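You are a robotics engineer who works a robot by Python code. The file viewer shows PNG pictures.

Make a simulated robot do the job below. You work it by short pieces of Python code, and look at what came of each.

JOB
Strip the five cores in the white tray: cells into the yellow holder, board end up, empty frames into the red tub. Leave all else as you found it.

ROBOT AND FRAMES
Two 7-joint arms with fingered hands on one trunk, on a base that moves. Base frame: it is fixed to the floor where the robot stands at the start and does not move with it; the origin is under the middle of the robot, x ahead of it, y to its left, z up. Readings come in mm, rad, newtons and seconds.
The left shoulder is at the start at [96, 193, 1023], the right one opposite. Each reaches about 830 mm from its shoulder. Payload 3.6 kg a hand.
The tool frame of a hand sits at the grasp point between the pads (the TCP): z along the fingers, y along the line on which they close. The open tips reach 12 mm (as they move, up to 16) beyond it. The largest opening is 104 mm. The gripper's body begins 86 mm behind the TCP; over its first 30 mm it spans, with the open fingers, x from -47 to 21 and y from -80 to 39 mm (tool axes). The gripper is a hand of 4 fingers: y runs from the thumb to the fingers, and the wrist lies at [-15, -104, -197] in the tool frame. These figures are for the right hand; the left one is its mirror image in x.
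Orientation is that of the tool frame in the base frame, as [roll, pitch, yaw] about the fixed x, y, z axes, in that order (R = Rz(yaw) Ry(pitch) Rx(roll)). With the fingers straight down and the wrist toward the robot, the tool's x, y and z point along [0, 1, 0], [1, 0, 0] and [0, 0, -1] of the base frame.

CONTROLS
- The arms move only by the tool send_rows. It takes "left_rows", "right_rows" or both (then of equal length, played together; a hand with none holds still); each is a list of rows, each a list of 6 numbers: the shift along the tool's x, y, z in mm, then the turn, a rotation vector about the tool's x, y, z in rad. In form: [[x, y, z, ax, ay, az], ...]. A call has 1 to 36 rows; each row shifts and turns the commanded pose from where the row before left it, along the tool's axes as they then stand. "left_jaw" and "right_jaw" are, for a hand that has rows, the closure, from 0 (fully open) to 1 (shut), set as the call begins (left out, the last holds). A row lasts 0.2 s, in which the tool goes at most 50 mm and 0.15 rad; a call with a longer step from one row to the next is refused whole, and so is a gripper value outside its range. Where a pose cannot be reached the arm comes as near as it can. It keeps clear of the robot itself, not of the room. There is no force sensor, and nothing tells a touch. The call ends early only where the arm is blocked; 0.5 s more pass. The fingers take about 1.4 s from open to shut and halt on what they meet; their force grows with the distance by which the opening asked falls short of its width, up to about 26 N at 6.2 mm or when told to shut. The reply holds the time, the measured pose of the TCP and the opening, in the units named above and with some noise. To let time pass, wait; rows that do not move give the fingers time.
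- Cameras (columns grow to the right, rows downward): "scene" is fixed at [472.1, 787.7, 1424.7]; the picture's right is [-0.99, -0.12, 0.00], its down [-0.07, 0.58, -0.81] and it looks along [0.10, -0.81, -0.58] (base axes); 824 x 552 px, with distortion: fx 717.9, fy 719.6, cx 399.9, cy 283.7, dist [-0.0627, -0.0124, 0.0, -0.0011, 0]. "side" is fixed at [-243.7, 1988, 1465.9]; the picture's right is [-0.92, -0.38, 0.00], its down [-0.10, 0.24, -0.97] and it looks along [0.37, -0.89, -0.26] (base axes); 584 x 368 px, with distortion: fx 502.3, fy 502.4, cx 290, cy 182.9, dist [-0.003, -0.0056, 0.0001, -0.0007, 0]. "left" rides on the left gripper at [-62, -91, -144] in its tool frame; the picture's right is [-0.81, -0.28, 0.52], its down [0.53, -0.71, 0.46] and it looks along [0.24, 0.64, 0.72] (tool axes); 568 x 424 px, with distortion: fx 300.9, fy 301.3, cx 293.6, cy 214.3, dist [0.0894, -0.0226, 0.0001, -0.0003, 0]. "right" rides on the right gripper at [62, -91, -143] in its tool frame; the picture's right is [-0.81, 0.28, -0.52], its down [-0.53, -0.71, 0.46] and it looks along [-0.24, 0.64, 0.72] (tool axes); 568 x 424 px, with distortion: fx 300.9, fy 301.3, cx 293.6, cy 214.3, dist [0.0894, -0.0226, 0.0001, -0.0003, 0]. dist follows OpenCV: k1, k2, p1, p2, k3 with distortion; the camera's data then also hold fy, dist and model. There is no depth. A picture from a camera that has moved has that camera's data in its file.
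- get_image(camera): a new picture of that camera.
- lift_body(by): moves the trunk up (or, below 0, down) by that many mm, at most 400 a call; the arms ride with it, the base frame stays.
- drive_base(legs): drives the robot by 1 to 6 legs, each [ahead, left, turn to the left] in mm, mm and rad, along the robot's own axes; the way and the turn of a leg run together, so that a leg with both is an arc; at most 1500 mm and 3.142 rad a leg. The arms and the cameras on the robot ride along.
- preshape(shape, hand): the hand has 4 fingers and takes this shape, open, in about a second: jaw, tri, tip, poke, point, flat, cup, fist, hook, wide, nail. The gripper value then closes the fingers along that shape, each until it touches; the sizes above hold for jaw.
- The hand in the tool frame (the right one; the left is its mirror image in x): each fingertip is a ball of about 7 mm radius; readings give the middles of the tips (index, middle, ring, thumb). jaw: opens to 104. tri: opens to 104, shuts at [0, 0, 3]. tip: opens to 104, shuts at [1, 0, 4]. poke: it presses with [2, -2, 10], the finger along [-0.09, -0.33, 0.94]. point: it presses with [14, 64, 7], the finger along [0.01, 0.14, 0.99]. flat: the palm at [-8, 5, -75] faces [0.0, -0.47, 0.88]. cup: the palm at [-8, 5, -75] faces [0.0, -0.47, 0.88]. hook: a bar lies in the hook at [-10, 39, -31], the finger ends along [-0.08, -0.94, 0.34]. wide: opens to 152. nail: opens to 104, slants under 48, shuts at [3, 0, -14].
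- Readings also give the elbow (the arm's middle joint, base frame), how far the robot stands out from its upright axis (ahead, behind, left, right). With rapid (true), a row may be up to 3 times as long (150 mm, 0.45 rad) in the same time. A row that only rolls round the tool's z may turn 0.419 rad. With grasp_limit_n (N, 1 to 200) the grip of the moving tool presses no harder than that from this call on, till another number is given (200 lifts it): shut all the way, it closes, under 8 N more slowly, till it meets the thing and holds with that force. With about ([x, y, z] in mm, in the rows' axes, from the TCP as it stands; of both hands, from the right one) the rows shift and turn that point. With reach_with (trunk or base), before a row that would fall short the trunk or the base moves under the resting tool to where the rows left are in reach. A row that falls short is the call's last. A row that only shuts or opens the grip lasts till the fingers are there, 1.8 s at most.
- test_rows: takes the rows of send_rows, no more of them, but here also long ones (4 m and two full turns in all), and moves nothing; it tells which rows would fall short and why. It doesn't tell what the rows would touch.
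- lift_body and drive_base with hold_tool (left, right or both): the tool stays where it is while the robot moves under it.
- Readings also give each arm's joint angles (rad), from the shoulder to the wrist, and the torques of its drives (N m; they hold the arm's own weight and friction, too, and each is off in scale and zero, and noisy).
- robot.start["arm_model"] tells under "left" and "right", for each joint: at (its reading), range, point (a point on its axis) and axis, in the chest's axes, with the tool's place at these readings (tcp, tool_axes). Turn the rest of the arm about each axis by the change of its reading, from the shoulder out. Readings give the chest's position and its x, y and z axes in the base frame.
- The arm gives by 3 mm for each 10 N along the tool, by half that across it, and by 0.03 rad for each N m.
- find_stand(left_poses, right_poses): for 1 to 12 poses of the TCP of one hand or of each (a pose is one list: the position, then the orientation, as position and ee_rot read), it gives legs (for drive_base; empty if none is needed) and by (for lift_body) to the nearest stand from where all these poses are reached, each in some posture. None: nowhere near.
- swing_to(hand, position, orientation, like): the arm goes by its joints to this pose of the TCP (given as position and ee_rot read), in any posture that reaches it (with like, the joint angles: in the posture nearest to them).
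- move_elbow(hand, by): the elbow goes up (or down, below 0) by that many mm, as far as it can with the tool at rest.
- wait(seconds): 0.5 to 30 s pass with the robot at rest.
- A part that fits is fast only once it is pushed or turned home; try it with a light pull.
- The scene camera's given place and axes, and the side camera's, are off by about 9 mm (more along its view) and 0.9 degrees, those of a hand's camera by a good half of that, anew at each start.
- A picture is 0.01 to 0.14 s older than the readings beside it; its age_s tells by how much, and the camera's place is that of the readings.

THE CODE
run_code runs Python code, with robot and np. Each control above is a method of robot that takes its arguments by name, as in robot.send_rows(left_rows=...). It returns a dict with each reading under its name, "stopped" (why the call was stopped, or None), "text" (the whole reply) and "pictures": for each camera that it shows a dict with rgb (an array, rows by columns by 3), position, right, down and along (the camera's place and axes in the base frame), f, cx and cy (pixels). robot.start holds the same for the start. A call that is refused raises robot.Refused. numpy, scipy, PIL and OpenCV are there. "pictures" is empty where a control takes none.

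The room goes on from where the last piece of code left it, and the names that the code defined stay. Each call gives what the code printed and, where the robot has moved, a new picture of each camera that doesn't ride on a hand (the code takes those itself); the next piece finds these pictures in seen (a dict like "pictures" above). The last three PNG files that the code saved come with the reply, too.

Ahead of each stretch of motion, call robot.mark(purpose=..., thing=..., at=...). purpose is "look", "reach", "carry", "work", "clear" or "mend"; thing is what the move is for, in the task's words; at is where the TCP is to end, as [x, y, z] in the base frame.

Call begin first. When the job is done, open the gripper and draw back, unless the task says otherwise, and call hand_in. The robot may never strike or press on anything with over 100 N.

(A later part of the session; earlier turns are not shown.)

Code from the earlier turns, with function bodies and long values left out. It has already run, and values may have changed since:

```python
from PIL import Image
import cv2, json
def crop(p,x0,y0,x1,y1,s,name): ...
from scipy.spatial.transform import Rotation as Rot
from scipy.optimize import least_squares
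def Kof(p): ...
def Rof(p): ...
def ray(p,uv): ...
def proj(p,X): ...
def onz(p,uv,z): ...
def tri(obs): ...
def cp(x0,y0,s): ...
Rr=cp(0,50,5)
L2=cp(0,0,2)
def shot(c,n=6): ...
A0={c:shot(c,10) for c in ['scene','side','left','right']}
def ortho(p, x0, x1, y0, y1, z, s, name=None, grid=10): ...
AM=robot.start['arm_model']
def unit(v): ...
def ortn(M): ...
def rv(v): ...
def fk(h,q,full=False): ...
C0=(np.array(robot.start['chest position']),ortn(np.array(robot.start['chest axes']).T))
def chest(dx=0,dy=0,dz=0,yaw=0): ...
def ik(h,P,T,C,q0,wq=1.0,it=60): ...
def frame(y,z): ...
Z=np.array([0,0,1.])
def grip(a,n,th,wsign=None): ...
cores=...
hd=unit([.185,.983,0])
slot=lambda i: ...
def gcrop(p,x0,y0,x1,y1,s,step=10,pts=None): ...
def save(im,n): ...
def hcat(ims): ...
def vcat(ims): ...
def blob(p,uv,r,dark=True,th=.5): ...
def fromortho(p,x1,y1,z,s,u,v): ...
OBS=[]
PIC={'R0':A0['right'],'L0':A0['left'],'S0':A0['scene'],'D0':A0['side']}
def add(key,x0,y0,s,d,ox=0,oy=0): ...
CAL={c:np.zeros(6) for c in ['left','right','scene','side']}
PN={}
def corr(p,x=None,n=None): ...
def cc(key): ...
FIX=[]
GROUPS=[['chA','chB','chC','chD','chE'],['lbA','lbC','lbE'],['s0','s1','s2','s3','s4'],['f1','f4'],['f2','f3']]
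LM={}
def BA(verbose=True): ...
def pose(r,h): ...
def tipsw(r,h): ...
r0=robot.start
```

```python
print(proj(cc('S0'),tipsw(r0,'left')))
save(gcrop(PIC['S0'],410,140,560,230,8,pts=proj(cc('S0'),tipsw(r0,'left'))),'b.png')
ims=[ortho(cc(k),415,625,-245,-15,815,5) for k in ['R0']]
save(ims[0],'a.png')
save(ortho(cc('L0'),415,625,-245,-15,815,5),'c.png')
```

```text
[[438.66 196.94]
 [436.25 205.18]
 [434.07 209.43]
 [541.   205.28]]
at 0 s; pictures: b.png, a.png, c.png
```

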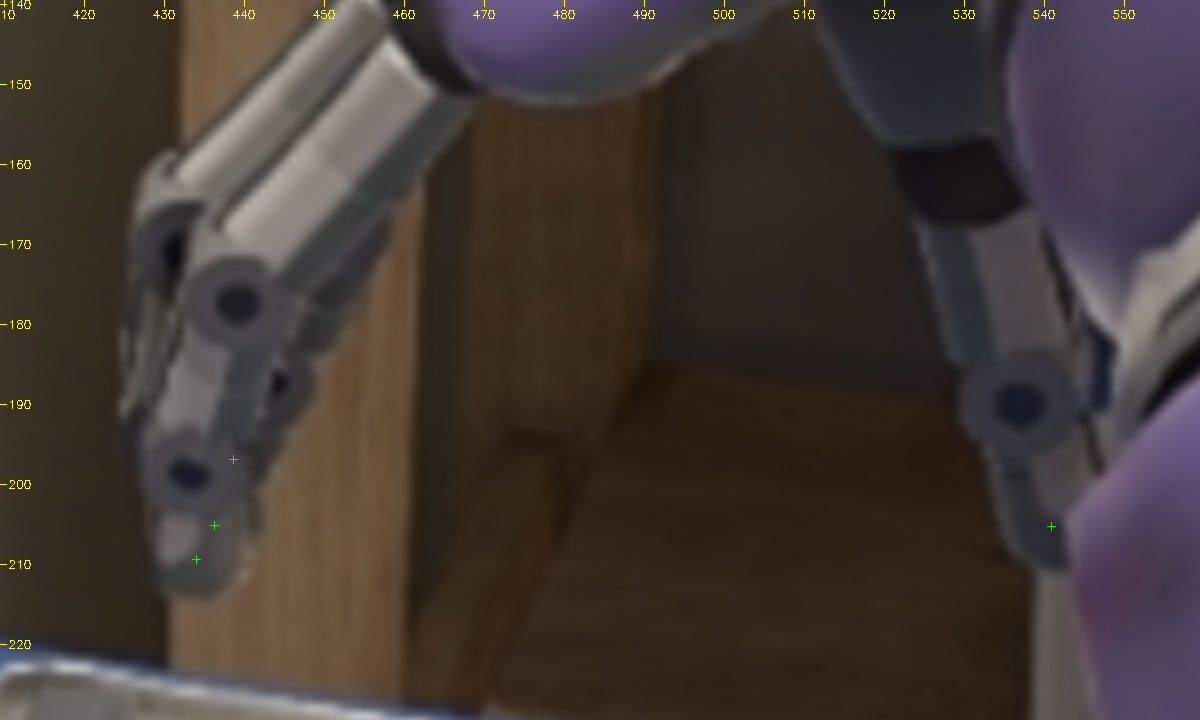

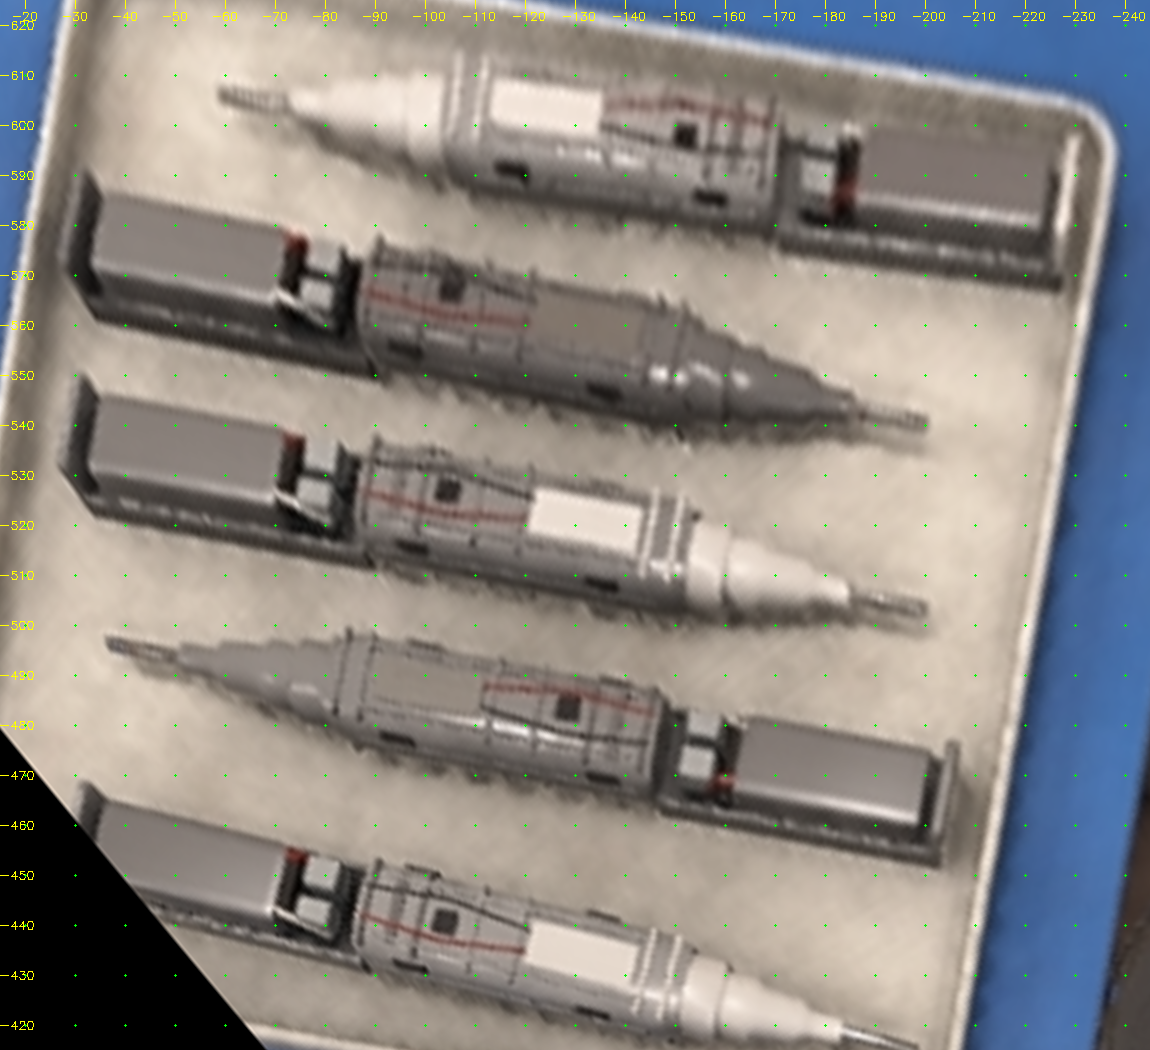

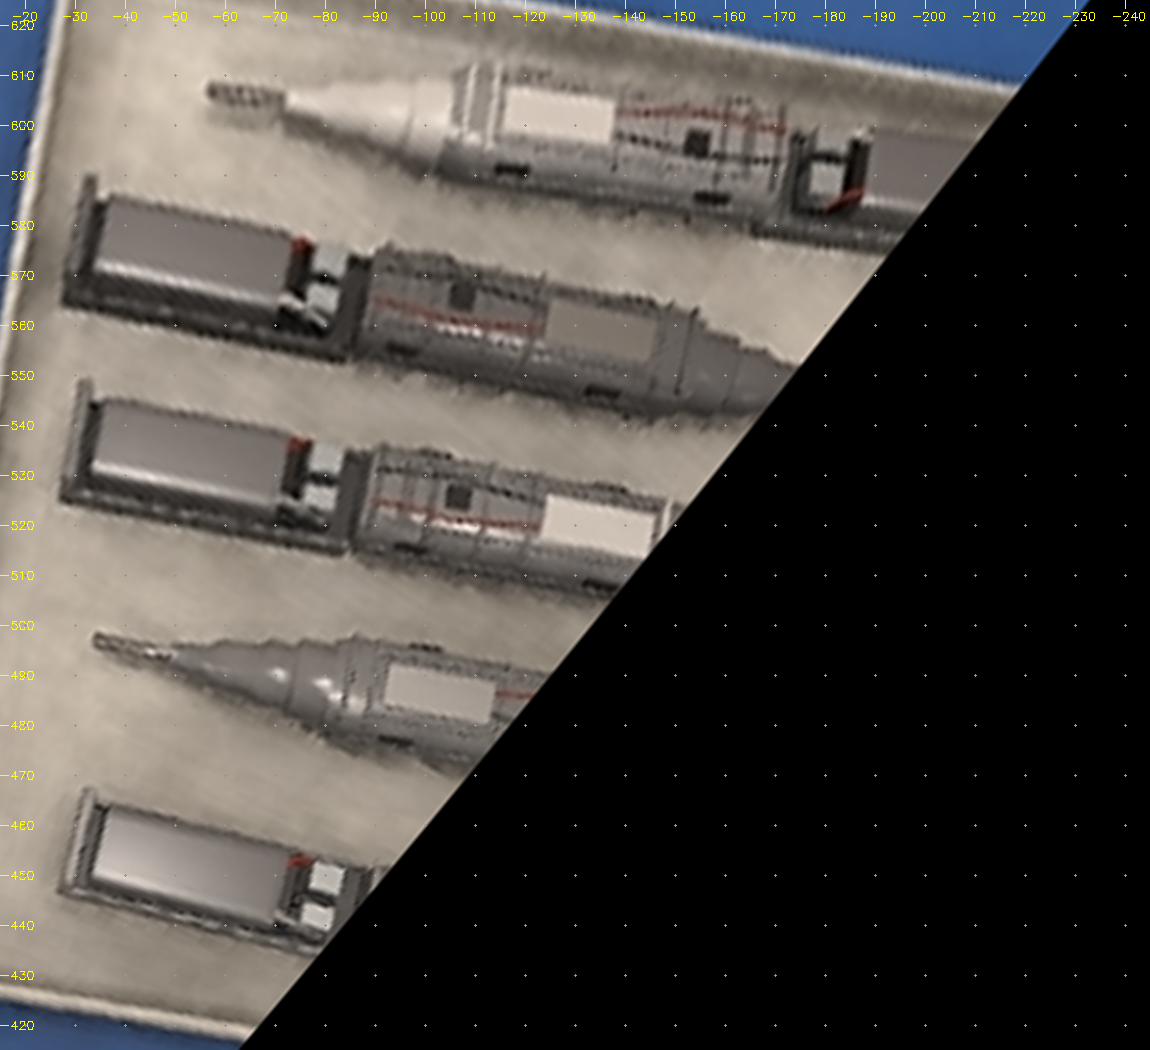

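```python
def oo(key,u,v,x1=625,y1=-15,z=815,s=5): return (cc(key),fromortho(cc(key),x1,y1,z,s,u,v))
for nm,a,b in [('C top far tail',(97,396),(105,398)),('C top far sh',(286,433),(291,435)),('C hl sh',(276,488),(280,492)),('C hl tail',(90,456),(94,460)),
 ('C bot tail',(97,514),(61,500)),('C wall far',(84,375),(86,379)),('C wall near',(59,464),(72,470)),('C comp1',(320,455),(326,458)),('C comp2',(316,492),(319,497)),('B tip',(107,642),(94,638)),('E tip',(219,94),(207,91)),('Cside',(413,548),(410,548)),('Eside',(512,170),(513,169)),('D top far sh',(287,232),(293,237)),('A comp1',(322,874),(327,879)),('A comp2',(316,912),(317,916))]:
    print(nm,*tri([oo('R0',*a),oo('L0',*b)]))
S0=cc('S0');L0=cc('L0');R0=cc('R0')
print('holder top corners',[onz(S0,fromortho(PIC['S0'],720,320,832,5,u,v-600),829.3) for u,v in [(170,693),(1057,857),(1015,1108),(128,940)]])
for z in (798,800,802):print('holder foot',z,onz(S0,fromortho(PIC['S0'],720,320,832,5,22,980-600),z),onz(L0,fromortho(PIC['L0'],720,200,832,5,1085-600,503),z))
print('tub rim',tri([(S0,cp(270,160,6)(205,583)),(L0,cp(230,60,5)(1190-604,318))]),tri([(S0,cp(270,160,6)(562,122)),(R0,L2(634,258))]),tri([(S0,cp(270,160,6)(92,57)),(R0,L2(692,185))]))
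for z in (870,875):print([onz(L0,L2(*uv),z) for uv in [(654,145),(692,247)]],[onz(R0,L2(*uv),z) for uv in [(634,258),(693,185)]])
save(hcat([gcrop(PIC['R0'],50,80,150,170,7),gcrop(PIC['L0'],410,180,520,270,7)]),'a.png')
save(hcat([gcrop(PIC['R0'],190,130,275,205,8),gcrop(PIC['L0'],475,275,568,340,8)]),'b.png')
```

```text
C top far tail [544.1  -35.8  817.27] [0.17 0.17]
C top far sh [537.2  -72.97 816.52] [0.05 0.05]
C hl sh [526.08 -70.89 816.44] [0.16 0.16]
C hl tail [532.48 -33.85 816.38] [0.17 0.17]
C bot tail [529.6  -28.24 803.93] [0.31 0.31]
C wall far [548.95 -32.34 815.84] [0.24 0.24]
C wall near [529.26 -29.18 818.88] [0.03 0.03]
C comp1 [532.5  -79.87 816.88] [0.01 0.01]
C comp2 [525.26 -78.76 816.28] [0.28 0.28]
B tip [498.7  -34.33 811.16] [0.18 0.18]
E tip [609.21 -57.19 811.51] [0.28 0.28]
Cside [515.72 -97.39 814.19] [0.12 0.12]
Eside [ 590.88 -117.58  815.17] [0.11 0.11]
D top far sh [576.52 -73.35 817.03] [0.13 0.13]
A comp1 [448.99 -80.19 816.86] [0.24 0.24]
A comp2 [441.88 -78.49 815.69] [0.32 0.32]
holder top corners [array([716.2 , 282.51, 829.3 ]), array([684.94, 103.84, 829.3 ]), array([634.22, 112.15, 829.3 ]), array([666.24, 290.72, 829.3 ])]
holder foot 798 [667.52 287.16 798.  ] [635.97 113.9  798.  ]
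holder foot 800 [666.9  288.74 800.  ] [634.61 113.27 800.  ]
holder foot 802 [666.29 290.33 802.  ] [633.24 112.63 802.  ]
tub rim (array([726.18, -25.64, 875.35]), array([0.95, 0.95])) (array([ 684.24, -266.1 ,  872.68]), array([0.44, 0.44])) (array([ 824.36, -288.31,  873.14]), array([0.66, 0.66]))
[array([869.07, -47.82, 870.  ]), array([735.14, -25.28, 870.  ])] [array([ 687.63, -266.58,  870.  ]), array([ 830.79, -289.89,  870.  ])]
[array([860.86, -47.04, 875.  ]), array([729.21, -24.88, 875.  ])] [array([ 679.88, -265.22,  875.  ]), array([ 820.08, -288.06,  875.  ])]
at 0 s; pictures: a.png, b.png
```

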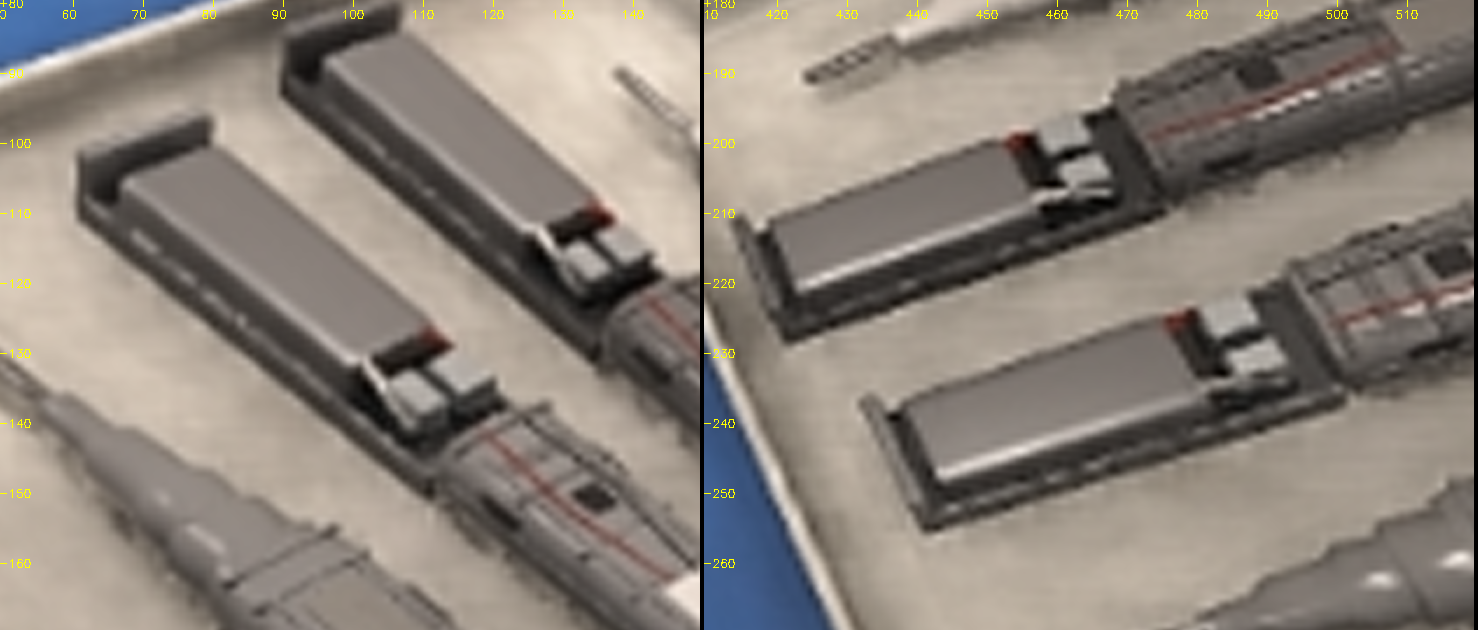

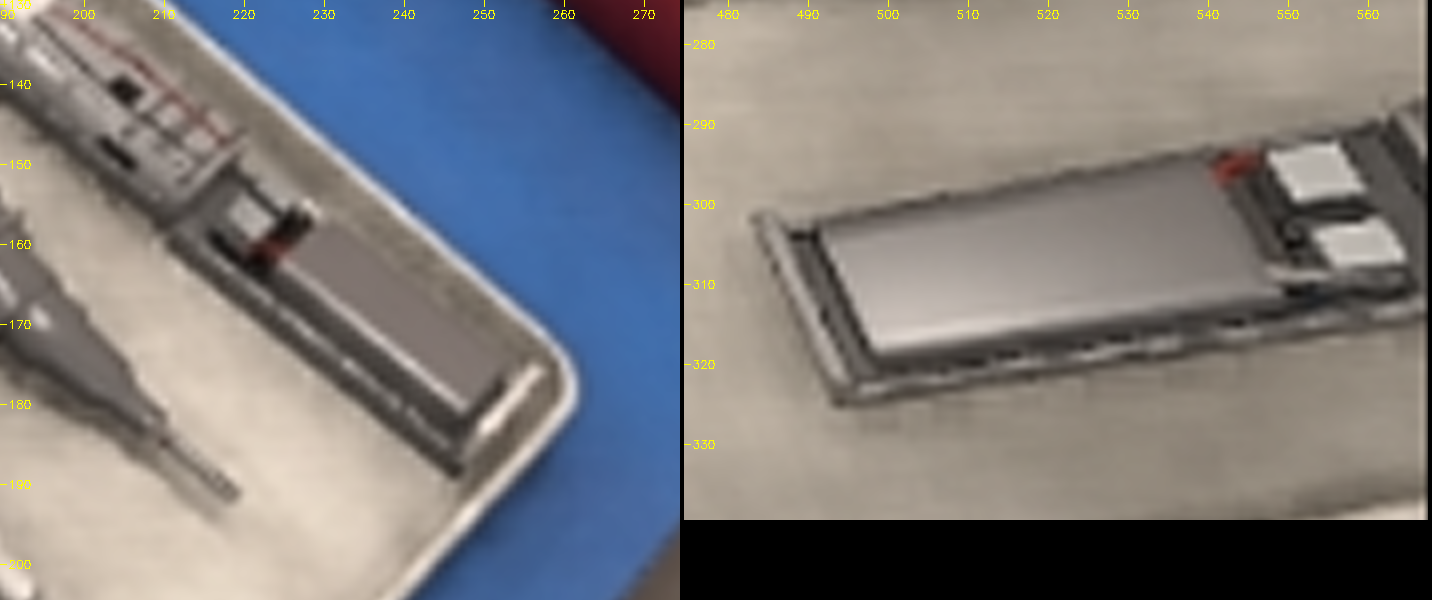

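```python
robot.mark(purpose='reach',thing='cell of the nearest core',at=[446,-64,815])
r=robot.preshape(shape='tip',hand='left')
r=robot.preshape(shape='tri',hand='right')
print(r['text'])
ST=r
save(hcat([cv2.resize(shot('left',2)['rgb'],None,fx=1.3,fy=1.3),cv2.resize(shot('right',2)['rgb'],None,fx=1.3,fy=1.3)]),'a.png')
save(gcrop(shot('scene',3),400,60,600,240,6),'b.png')
```

```text
clock: 1.8
left_position: [475.4, 57.8, 1026.5]
left_ee_rot: [-3.141, 0.001, 1.572]
left_gripper_width: 104.1
left_shape: tip
left_fingertips: [[-0.7, 58.4, 2.3], [9.1, -4.8, -46.6], [24.7, -6.1, -55.0], [-0.3, -60.0, 2.4]]
left_joint angles: [2.37, 0.515, -1.019, 2.053, 1.306, -2.011, 1.36]
left_joint torques: [12.5, -0.24, 4.82, -1.27, -0.47, 0.16, 0.21]
left_elbow: [376.0, 322.7, 1080.3]
right_position: [405.4, -263.8, 964.5]
right_ee_rot: [3.139, 0.002, 1.571]
right_gripper_width: 101.8
right_shape: tri
right_fingertips: [[9.0, 58.0, 2.6], [-8.5, 59.2, 4.8], [-24.8, -6.8, -50.1], [-0.4, -58.9, 2.2]]
right_joint angles: [1.6, 1.218, -0.225, 2.442, 1.426, -1.892, 0.941]
right_joint torques: [7.42, 4.48, 5.11, -1.43, -0.48, 0.37, 0.07]
right_elbow: [207.3, -483.9, 979.3]
trunk travel left (down, up): [-250.0, 286.0]
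robot x, y, heading: [-1.1, -1.3, -0.001]
stands out: [543.0, 292.0, 397.0, 559.0]
chest position: [80.3, -0.4, 1033.9]
chest axes: [[0.8012, 0.0, -0.5984], [0.0, 1.0, 0.0], [0.5984, 0.0, 0.8012]]
at 2 s; pictures: scene, side, a.png, b.png
```

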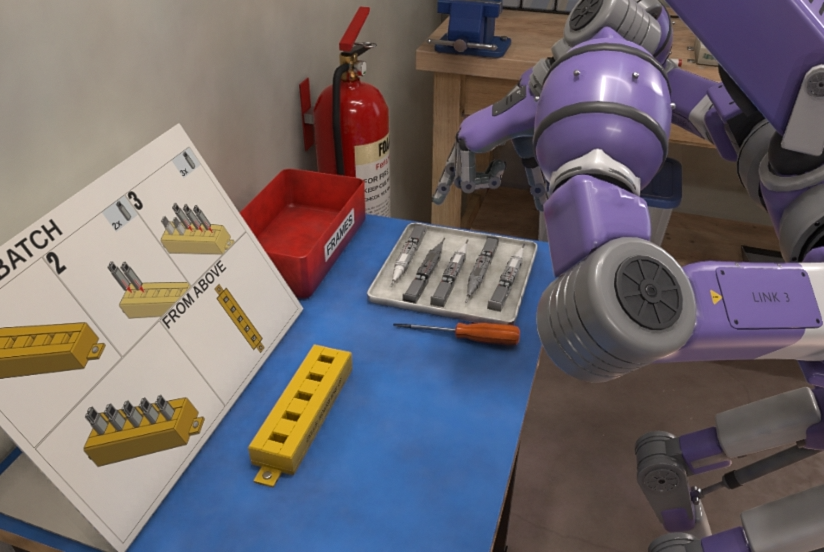

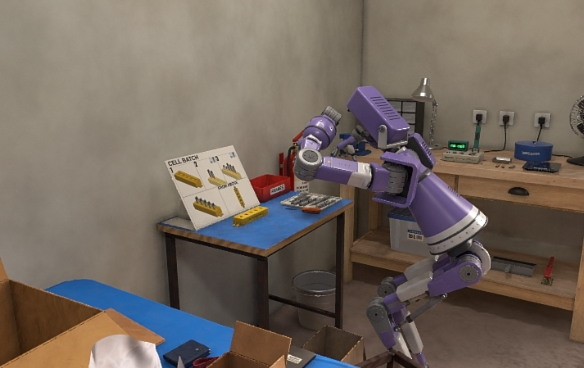

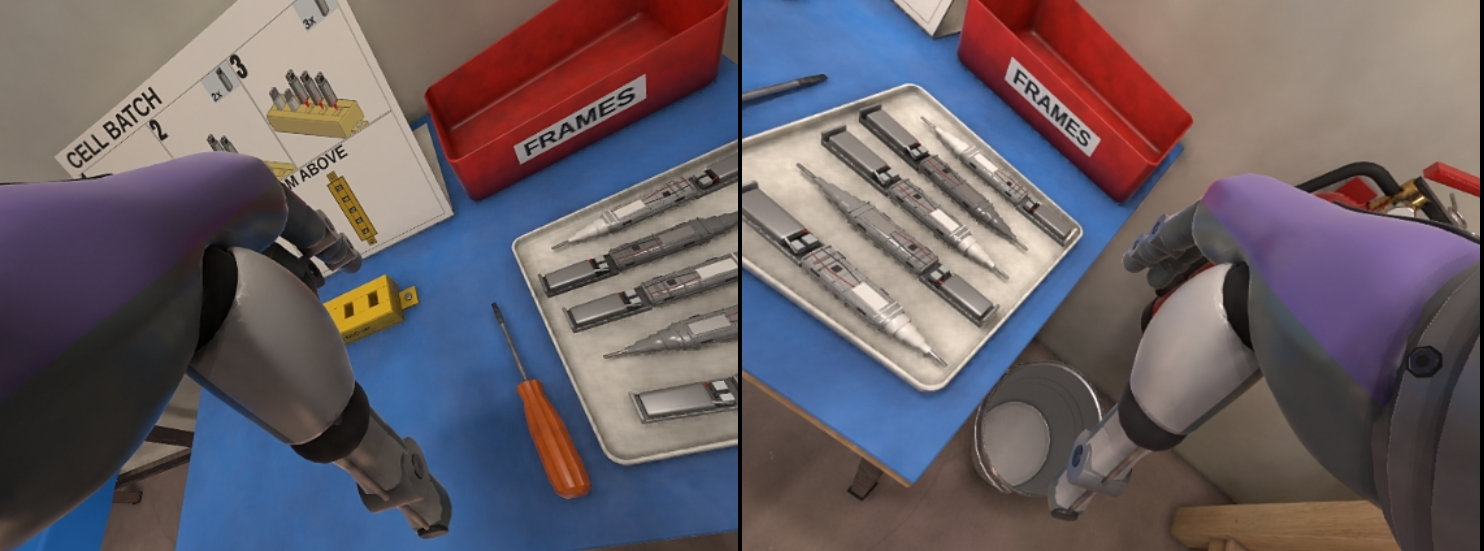

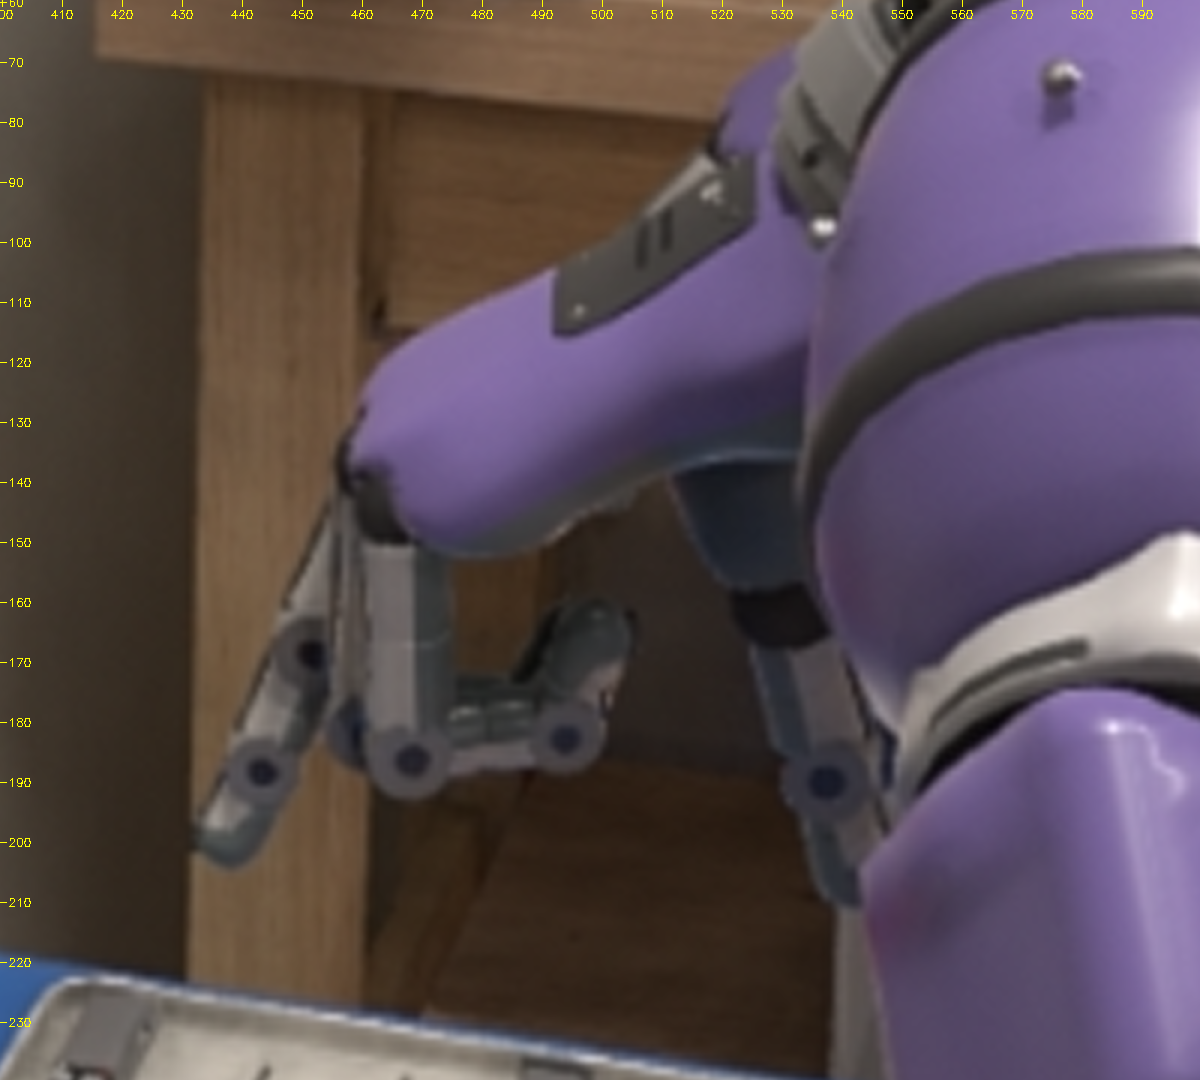

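```python
def ontool(p,uv,P,T,axis,val):
    o,d=ray(p,uv);o=T.T@(o-P);d=T.T@d;return o+d*(val-o[axis])/d[axis]
P,T=pose(ST,'left')
print('ring PIP',ontool(S0,(468.5,186.5),P,T,0,34),'DIP',ontool(S0,(494,183),P,T,0,33),'idx DIP',ontool(S0,(443.3,188.3),P,T,0,6),'thumb',ontool(S0,(537,190),P,T,0,8))
# core poses from chip + shaft tip
tipuv={'A':Rr(788,1158),'B':Rr(213,380),'C':Rr(1024,820),'D':Rr(1097,712),'E':Rr(692,200)}
CORE={}
for k in 'ABCDE':
    t=onz(R0,tipuv[k],811.2);c=LM['ch'+k];d=t-c;d[2]=0
    print(k,t,np.linalg.norm(d),np.degrees(np.arctan2(d[0],d[1])))
    CORE[k]=dict(tip=t,chip=c)
def box(o,a,n,ar,wr,nr):
    w=np.cross(n,a);V=np.array([o+a*i+w*j+n*k for i in ar for j in wr for k in nr])
    E=[(0,1),(2,3),(4,5),(6,7),(0,2),(1,3),(4,6),(5,7),(0,4),(1,5),(2,6),(3,7)];return [(V[i],V[j]) for i,j in E]
def overlay(p,x0,y0,x1,y1,s,segs,cols=None,pts=None):
    im=gcrop(p,x0,y0,x1,y1,s,pts=None if pts is None else proj(p,pts))
    for i,sg in enumerate(segs):
        for A,B in sg:
            uv=(proj(p,np.linspace(A,B,5))-[x0-.5,y0-.5])*s-.5
            cv2.polylines(im,[np.round(uv*16).astype(np.int32)],False,[(0,255,0),(255,0,255),(0,255,255),(255,128,0)][i%4],1,cv2.LINE_AA,4)
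    return im
# core frame: origin at cell shoulder, mid thickness
def setcore(k,off=1.3):
    t,c=CORE[k]['tip'],CORE[k]['chip'];a=t-c;a[2]=0;a=unit(a)
    for _ in range(3):
        w=np.cross(Z,a);m=c-w*off;a=t-m;a[2]=0;a=unit(a)
    o=m-a*34.8;o[2]=c[2]-7.2;CORE[k].update(o=o,a=a)
for k in 'ABCDE':setcore(k);print(k,CORE[k]['o'],CORE[k]['a'])
def coresegs(o,a,n=Z): return [box(o,a,n,(-38,0),(-7.3,7.3),(-5,5)),box(o,a,n,(-42,15.5),(-10,10),(-8.5,-4.5))]
sg=[sum([coresegs(CORE[k]['o'],CORE[k]['a'])[i] for k in 'ABCDE'],[]) for i in (0,1)]
save(overlay(R0,0,70,270,270,5,sg),'a.png');save(overlay(L0,405,115,568,335,6,sg),'b.png')
```

```text
ring PIP [ 34.    22.76 -34.02] DIP [ 33.    -4.26 -39.48] idx DIP [  6.    51.9  -15.14] thumb [  8.   -52.38 -21.  ]
A [ 416.26 -198.79  811.2 ] 96.21989444018533 -166.4171500557442
B [498.83 -34.24 811.2 ] 97.13102146328613 10.604670531840716
C [ 505.63 -200.21  811.2 ] 96.19632359229838 -168.98591893282205
D [ 542.7  -200.53  811.2 ] 96.37406780523055 -167.2234268267055
E [610.04 -57.21 811.2 ] 96.96763868501313 9.480890296260196
A [445.3  -71.04 811.69] [-0.22 -0.98  0.  ]
B [ 476.29 -164.22  811.7 ] [0.17 0.99 0.  ]
C [528.91 -71.31 811.68] [-0.18 -0.98  0.  ]
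D [569.98 -72.24 811.65] [-0.21 -0.98  0.  ]
E [ 590.08 -187.45  811.71] [0.15 0.99 0.  ]
at 2 s; pictures: a.png, b.png
```

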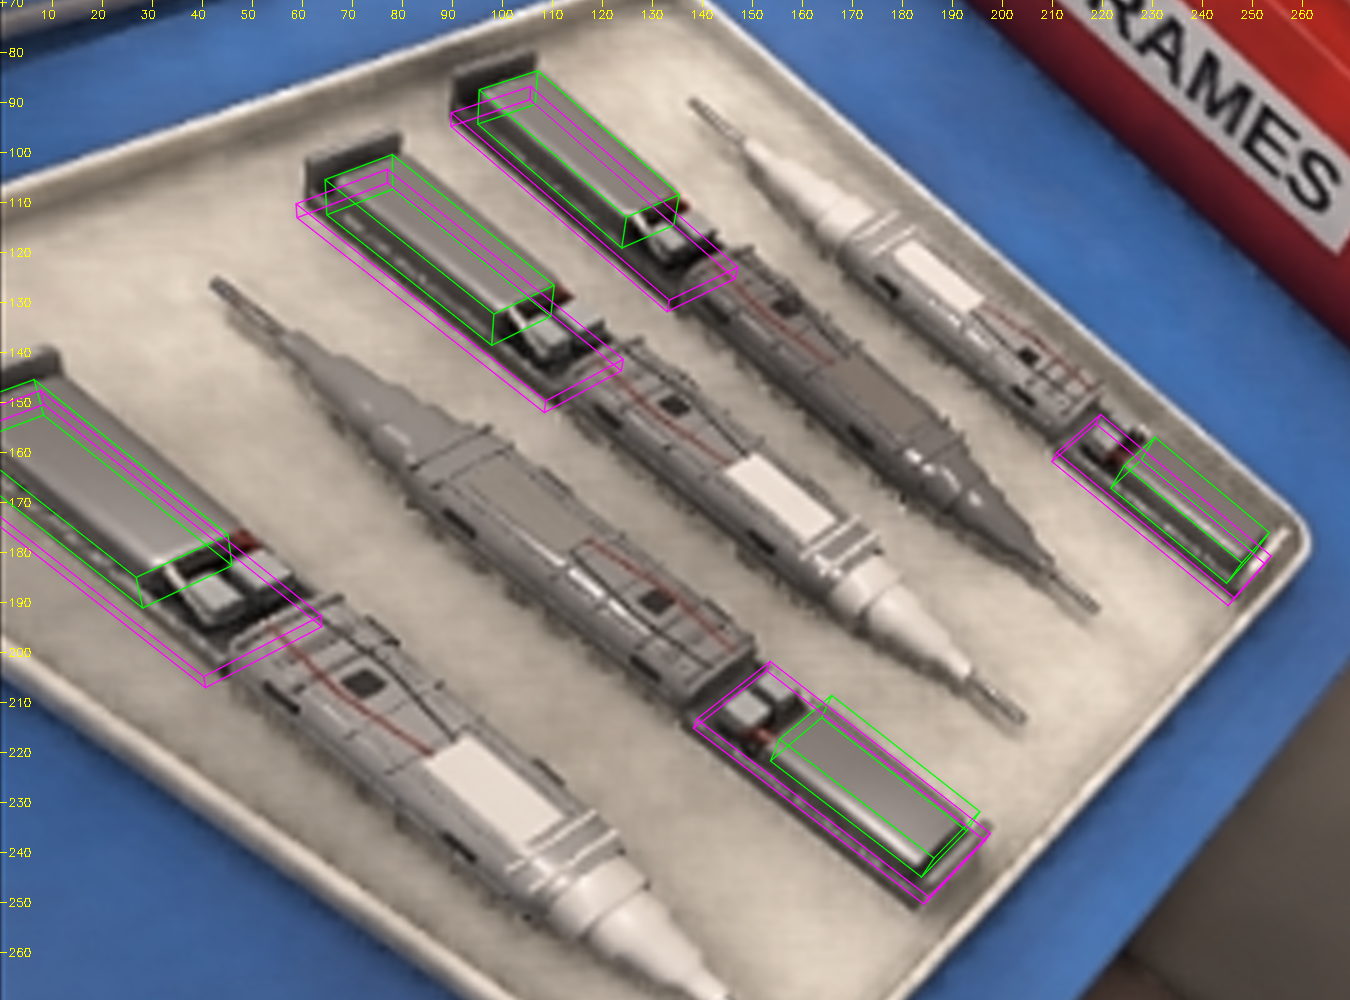

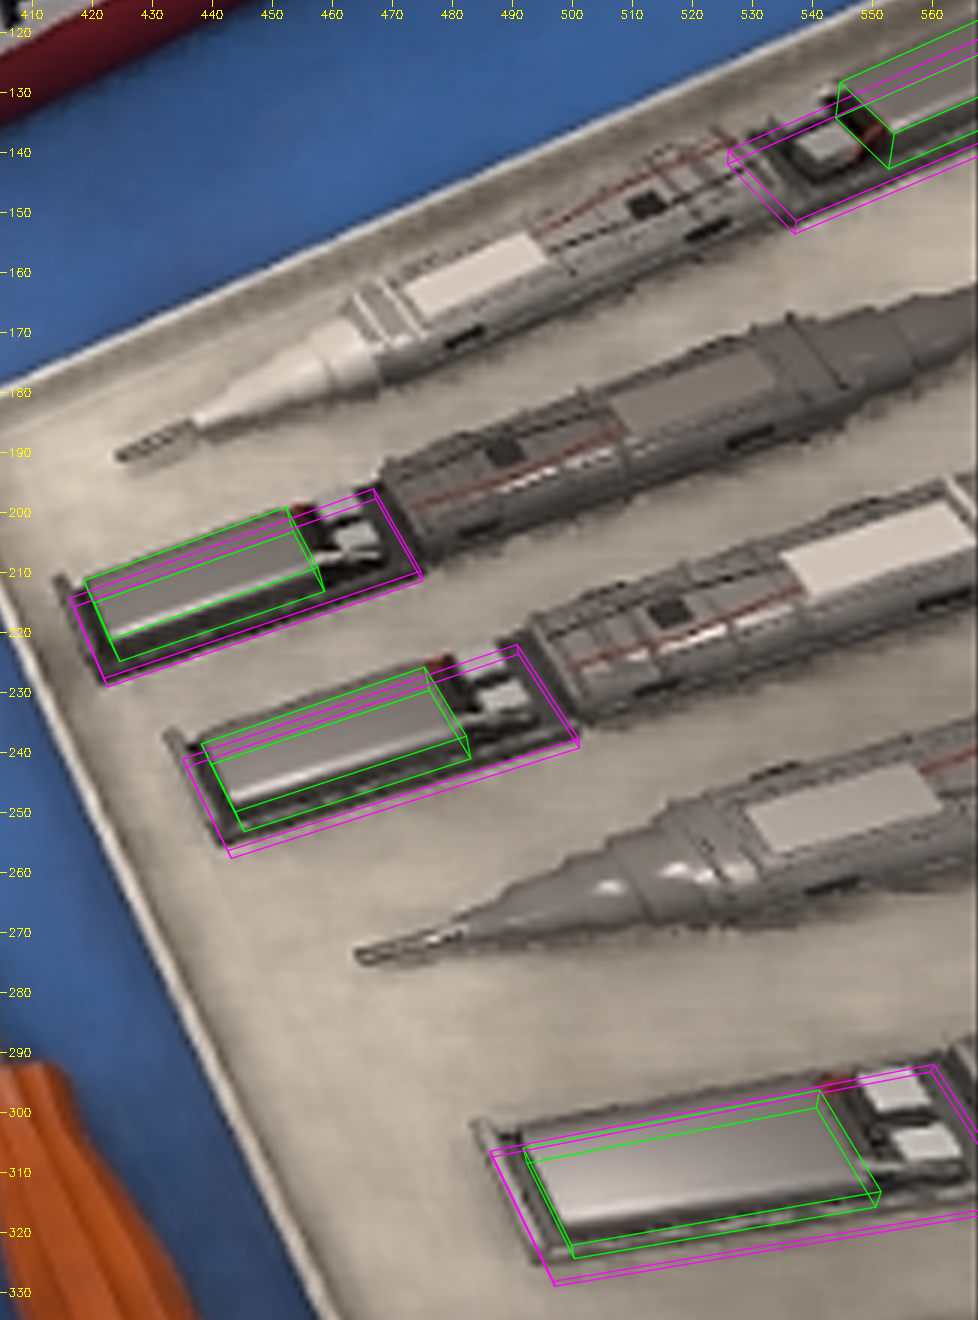

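```python
from scipy.spatial.transform import Slerp
CMD={h:pose(ST,h) for h in ('left','right')}
for h in CMD: print(h,CMD[h][0],Rot.from_matrix(CMD[h][1]).as_euler('xyz'))
def dense(way,rad=25):
    # way: list of (P,T); corners rounded by smoothing; returns dense poses and cost parameter
    Ps=np.array([w[0] for w in way],float);Rs=Rot.from_matrix([w[1] for w in way])
    seg=[max(np.linalg.norm(Ps[i+1]-Ps[i]),(Rs[i].inv()*Rs[i+1]).magnitude()*333,1e-3) for i in range(len(way)-1)]
    s=np.r_[0,np.cumsum(seg)];N=max(int(s[-1]),20)+1;u=np.linspace(0,s[-1],N)
    P=np.stack([np.interp(u,s,Ps[:,i]) for i in range(3)],1);Q=Slerp(s,Rs)(u).as_quat()
    for i in range(1,N):
        if Q[i]@Q[i-1]<0:Q[i]*=-1
    if len(way)>2 and rad>0:
        k=int(min(rad/(u[1]-u[0]),N-2));ker=np.hanning(2*k+3)[1:-1];ker/=ker.sum()
        def sm(A):
            B=np.vstack([2*A[0]-A[k:0:-1],A,2*A[-1]-A[-2:-k-2:-1]]);return np.stack([np.convolve(B[:,j],ker,'valid') for j in range(A.shape[1])],1)
        P=sm(P);Q=sm(Q)
    R=Rot.from_quat(Q)
    c=np.r_[0,np.cumsum(np.maximum(np.maximum(np.linalg.norm(np.diff(P,axis=0),axis=1),(R[:-1].inv()*R[1:]).magnitude()*333),1e-6))]
    return P,R,c
def profile(L,v=46,a0=16,a1=14,n=None):
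    m=1
    while True:
        i=np.arange(m);w=np.minimum(np.minimum(a0*(i+1),a1*(m-i)),v).astype(float)
        if w.sum()>=L-1e-6 and (n is None or m>=n):break
        m+=1
    return np.cumsum(w)/w.sum()*L
def plan(h,way,v=46,a0=16,a1=14,n=None,rad=25,start=None):
    P,R,c=dense([CMD[h] if start is None else start]+list(way),rad);s=np.clip(profile(c[-1],v,a0,a1,n),0,c[-1])
    Pi=np.stack([np.interp(s,c,P[:,i]) for i in range(3)],1);Ri=Slerp(c,R)(s).as_matrix()
    return list(zip(Pi,Ri))
def torows(h,poses):
    P,T=CMD[h];rows=[]
    for p,t in poses:
        rows.append([float(x) for x in np.r_[T.T@(p-P),Rot.from_matrix(T.T@t).as_rotvec()]]);P,T=p,t
    return rows
def pad(L,Rg):
    d={}
    n=max(len(x) for x in (L,Rg) if x)
    for h,x in(('left',L),('right',Rg)):
        if x:d[h]=list(x)+[x[-1]]*(n-len(x))
    return d
def test(left=None,right=None):
    d=pad(left,right);r=robot.test_rows(**{h+'_rows':torows(h,x) for h,x in d.items()});print(len(list(d.values())[0]),'rows:',r['text'])
def show(r,hs=('left','right')):
    for h in hs:
        P,T=pose(r,h)
        print(h,'P',P,'err',P-CMD[h][0],'rot err',np.round(Rot.from_matrix(T@CMD[h][1].T).as_rotvec()*1000),'w',r[h+'_gripper_width'],'tips',r[h+'_fingertips'],'\n   q',r[h+'_joint angles'],'tq',r[h+'_joint torques'],'elbow',r[h+'_elbow'])
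    print('t',r['clock'],'stopped',r['stopped'],'chest',r['chest position'])
def go(left=None,right=None,quiet=False,**kw):
    global ST
    d=pad(left,right);r=robot.send_rows(**{h+'_rows':torows(h,x) for h,x in d.items()},**kw);ST=r
    for h,x in d.items():CMD[h]=x[-1]
    if r['stopped']:
        print('STOPPED',r['text'])
    if not quiet:show(r,list(d))
    return r
PINCH=6.5
def cellgrip(k,up=0,th=45,dn=1.5,tipc=(0,0,4)):
    o,a=CORE[k]['o'],CORE[k]['a'];T=grip(a,Z,th)
    return (o-a*PINCH+Z*(dn+up)-T@np.array(tipc),T)
hd=unit(LM['s4']-LM['s0']);hw=np.cross(hd,Z)
HL=np.array([600,60,915.])
TRh=frame(hw,hd)
R1=(HL+Z*35-hd*250,TRh)
CORE['A']['o']=CORE['A']['o']+[2,-.5,0]
pl=plan('left',[cellgrip('A',45)]);pr=plan('right',[R1])
test(pl,pr)
print(len(pl),len(pr))
```

```text
left [ 475.4   57.8 1026.5] [-3.14  0.    1.57]
right [ 405.4 -263.8  964.5] [3.14 0.   1.57]
14 rows: every row is in reach
left fingertips at the last pose, as now bent (base frame): [[504.0, -80.0, 860.0], [438.0, -93.0, 901.0], [436.0, -87.0, 918.0], [389.0, -53.0, 860.0]]
right fingertips at the last pose, as now bent (base frame): [[614.0, -192.0, 958.0], [615.0, -192.0, 940.0], [541.0, -233.0, 924.0], [499.0, -173.0, 949.0]]
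9 14
at 2 s; pictures: scene, side
```

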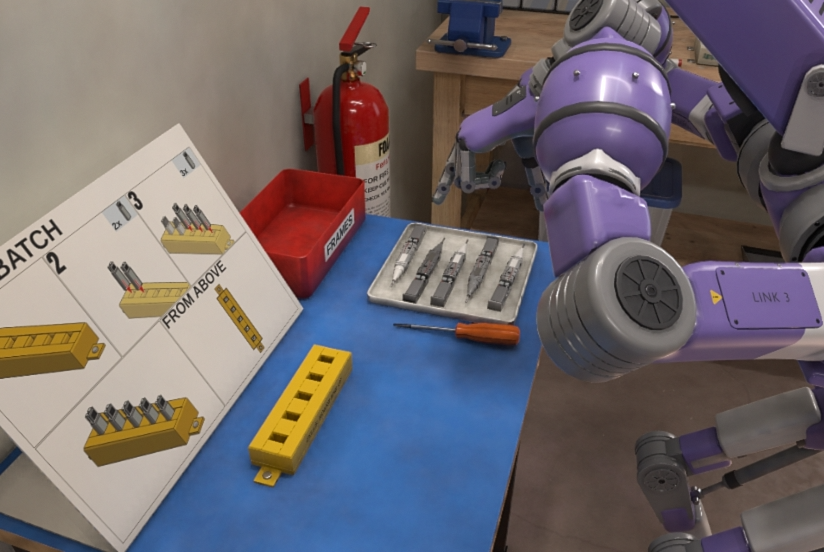

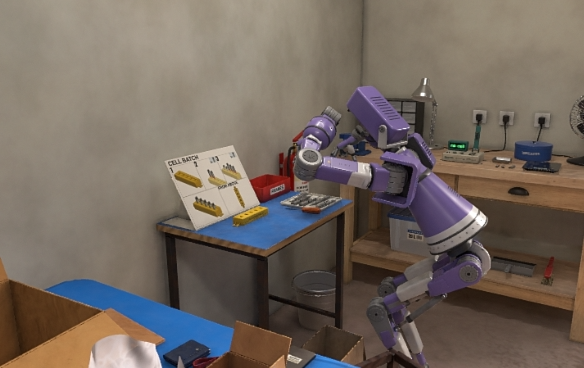

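```python
def hpts(h,P,T):
    m=1 if h=='right' else -1
    L=np.array([[0,0,0,15],[-10,25,-45,35],[-5,-35,-45,25],[-12,-10,-90,45],[-12,-55,-130,45],[-15,-104,-197,65],[62,-91,-143,22]],float)
    return P+(L[:,:3]*[m,1,1])@T.T,L[:,3]
def mind(pl,pr):
    d=pad(pl or [CMD['left']],pr or [CMD['right']]);o=[]
    for a,b in zip(d['left'],d['right']):
        A,ra=hpts('left',*a);B,rb=hpts('right',*b);o.append((np.linalg.norm(A[:,None]-B[None],axis=2)-ra[:,None]-rb[None]).min())
    return np.round(o)
pl=plan('left',[cellgrip('A',45)],n=14);print(mind(pl,pr))
if mind(pl,pr).min()>40:
    robot.mark(purpose='reach',thing='cell of the nearest core',at=[float(x) for x in cellgrip('A')[0]])
    r=go(pl,pr,left_jaw=0.75,right_jaw=0.55)
    PIC['L1']=shot('left');PIC['R1']=shot('right');PIC['S1']=shot('scene');RD={'L1':r,'R1':r}
    save(gcrop(PIC['L1'],0,0,568,424,2.4,20),'a.png');save(gcrop(PIC['R1'],0,0,568,424,2.4,20),'b.png')
```

```text
[168. 158. 146. 138. 133. 132. 132. 127. 111.  96.  87.  75.  70.  68.]
left P [447.7 -68.6 862.1] err [-0.42 -0.64  1.08] rot err [ 2. -4. -7.] w 24.2 tips [[-0.3, 18.3, 3.9], [9.1, -4.8, -46.6], [25.4, -6.7, -55.4], [0.5, -20.5, 2.5]] 
   q [2.494, -0.216, -1.799, 1.778, 1.173, -2.004, 1.388] tq [11.95, 3.33, 5.18, -0.93, -0.45, -0.49, 0.19] elbow [382.9, 96.0, 1098.6]
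right P [ 556.8 -185.9  947.9] err [ 0.06  0.33 -2.08] rot err [-2.  1. -2.] w 45.8 tips [[9.5, 31.2, 3.8], [-7.5, 31.4, 4.3], [-24.1, -6.7, -55.5], [0.3, -31.0, 3.0]] 
   q [0.838, 0.63, 0.161, 2.0, 1.58, -0.836, 0.916] tq [9.46, 7.02, 4.38, 4.92, 0.48, 0.74, 0.06] elbow [171.8, -378.7, 783.5]
t 5.1 stopped None chest [81.5, 1.0, 1033.8]
at 5 s; pictures: scene, side, a.png, b.png
```

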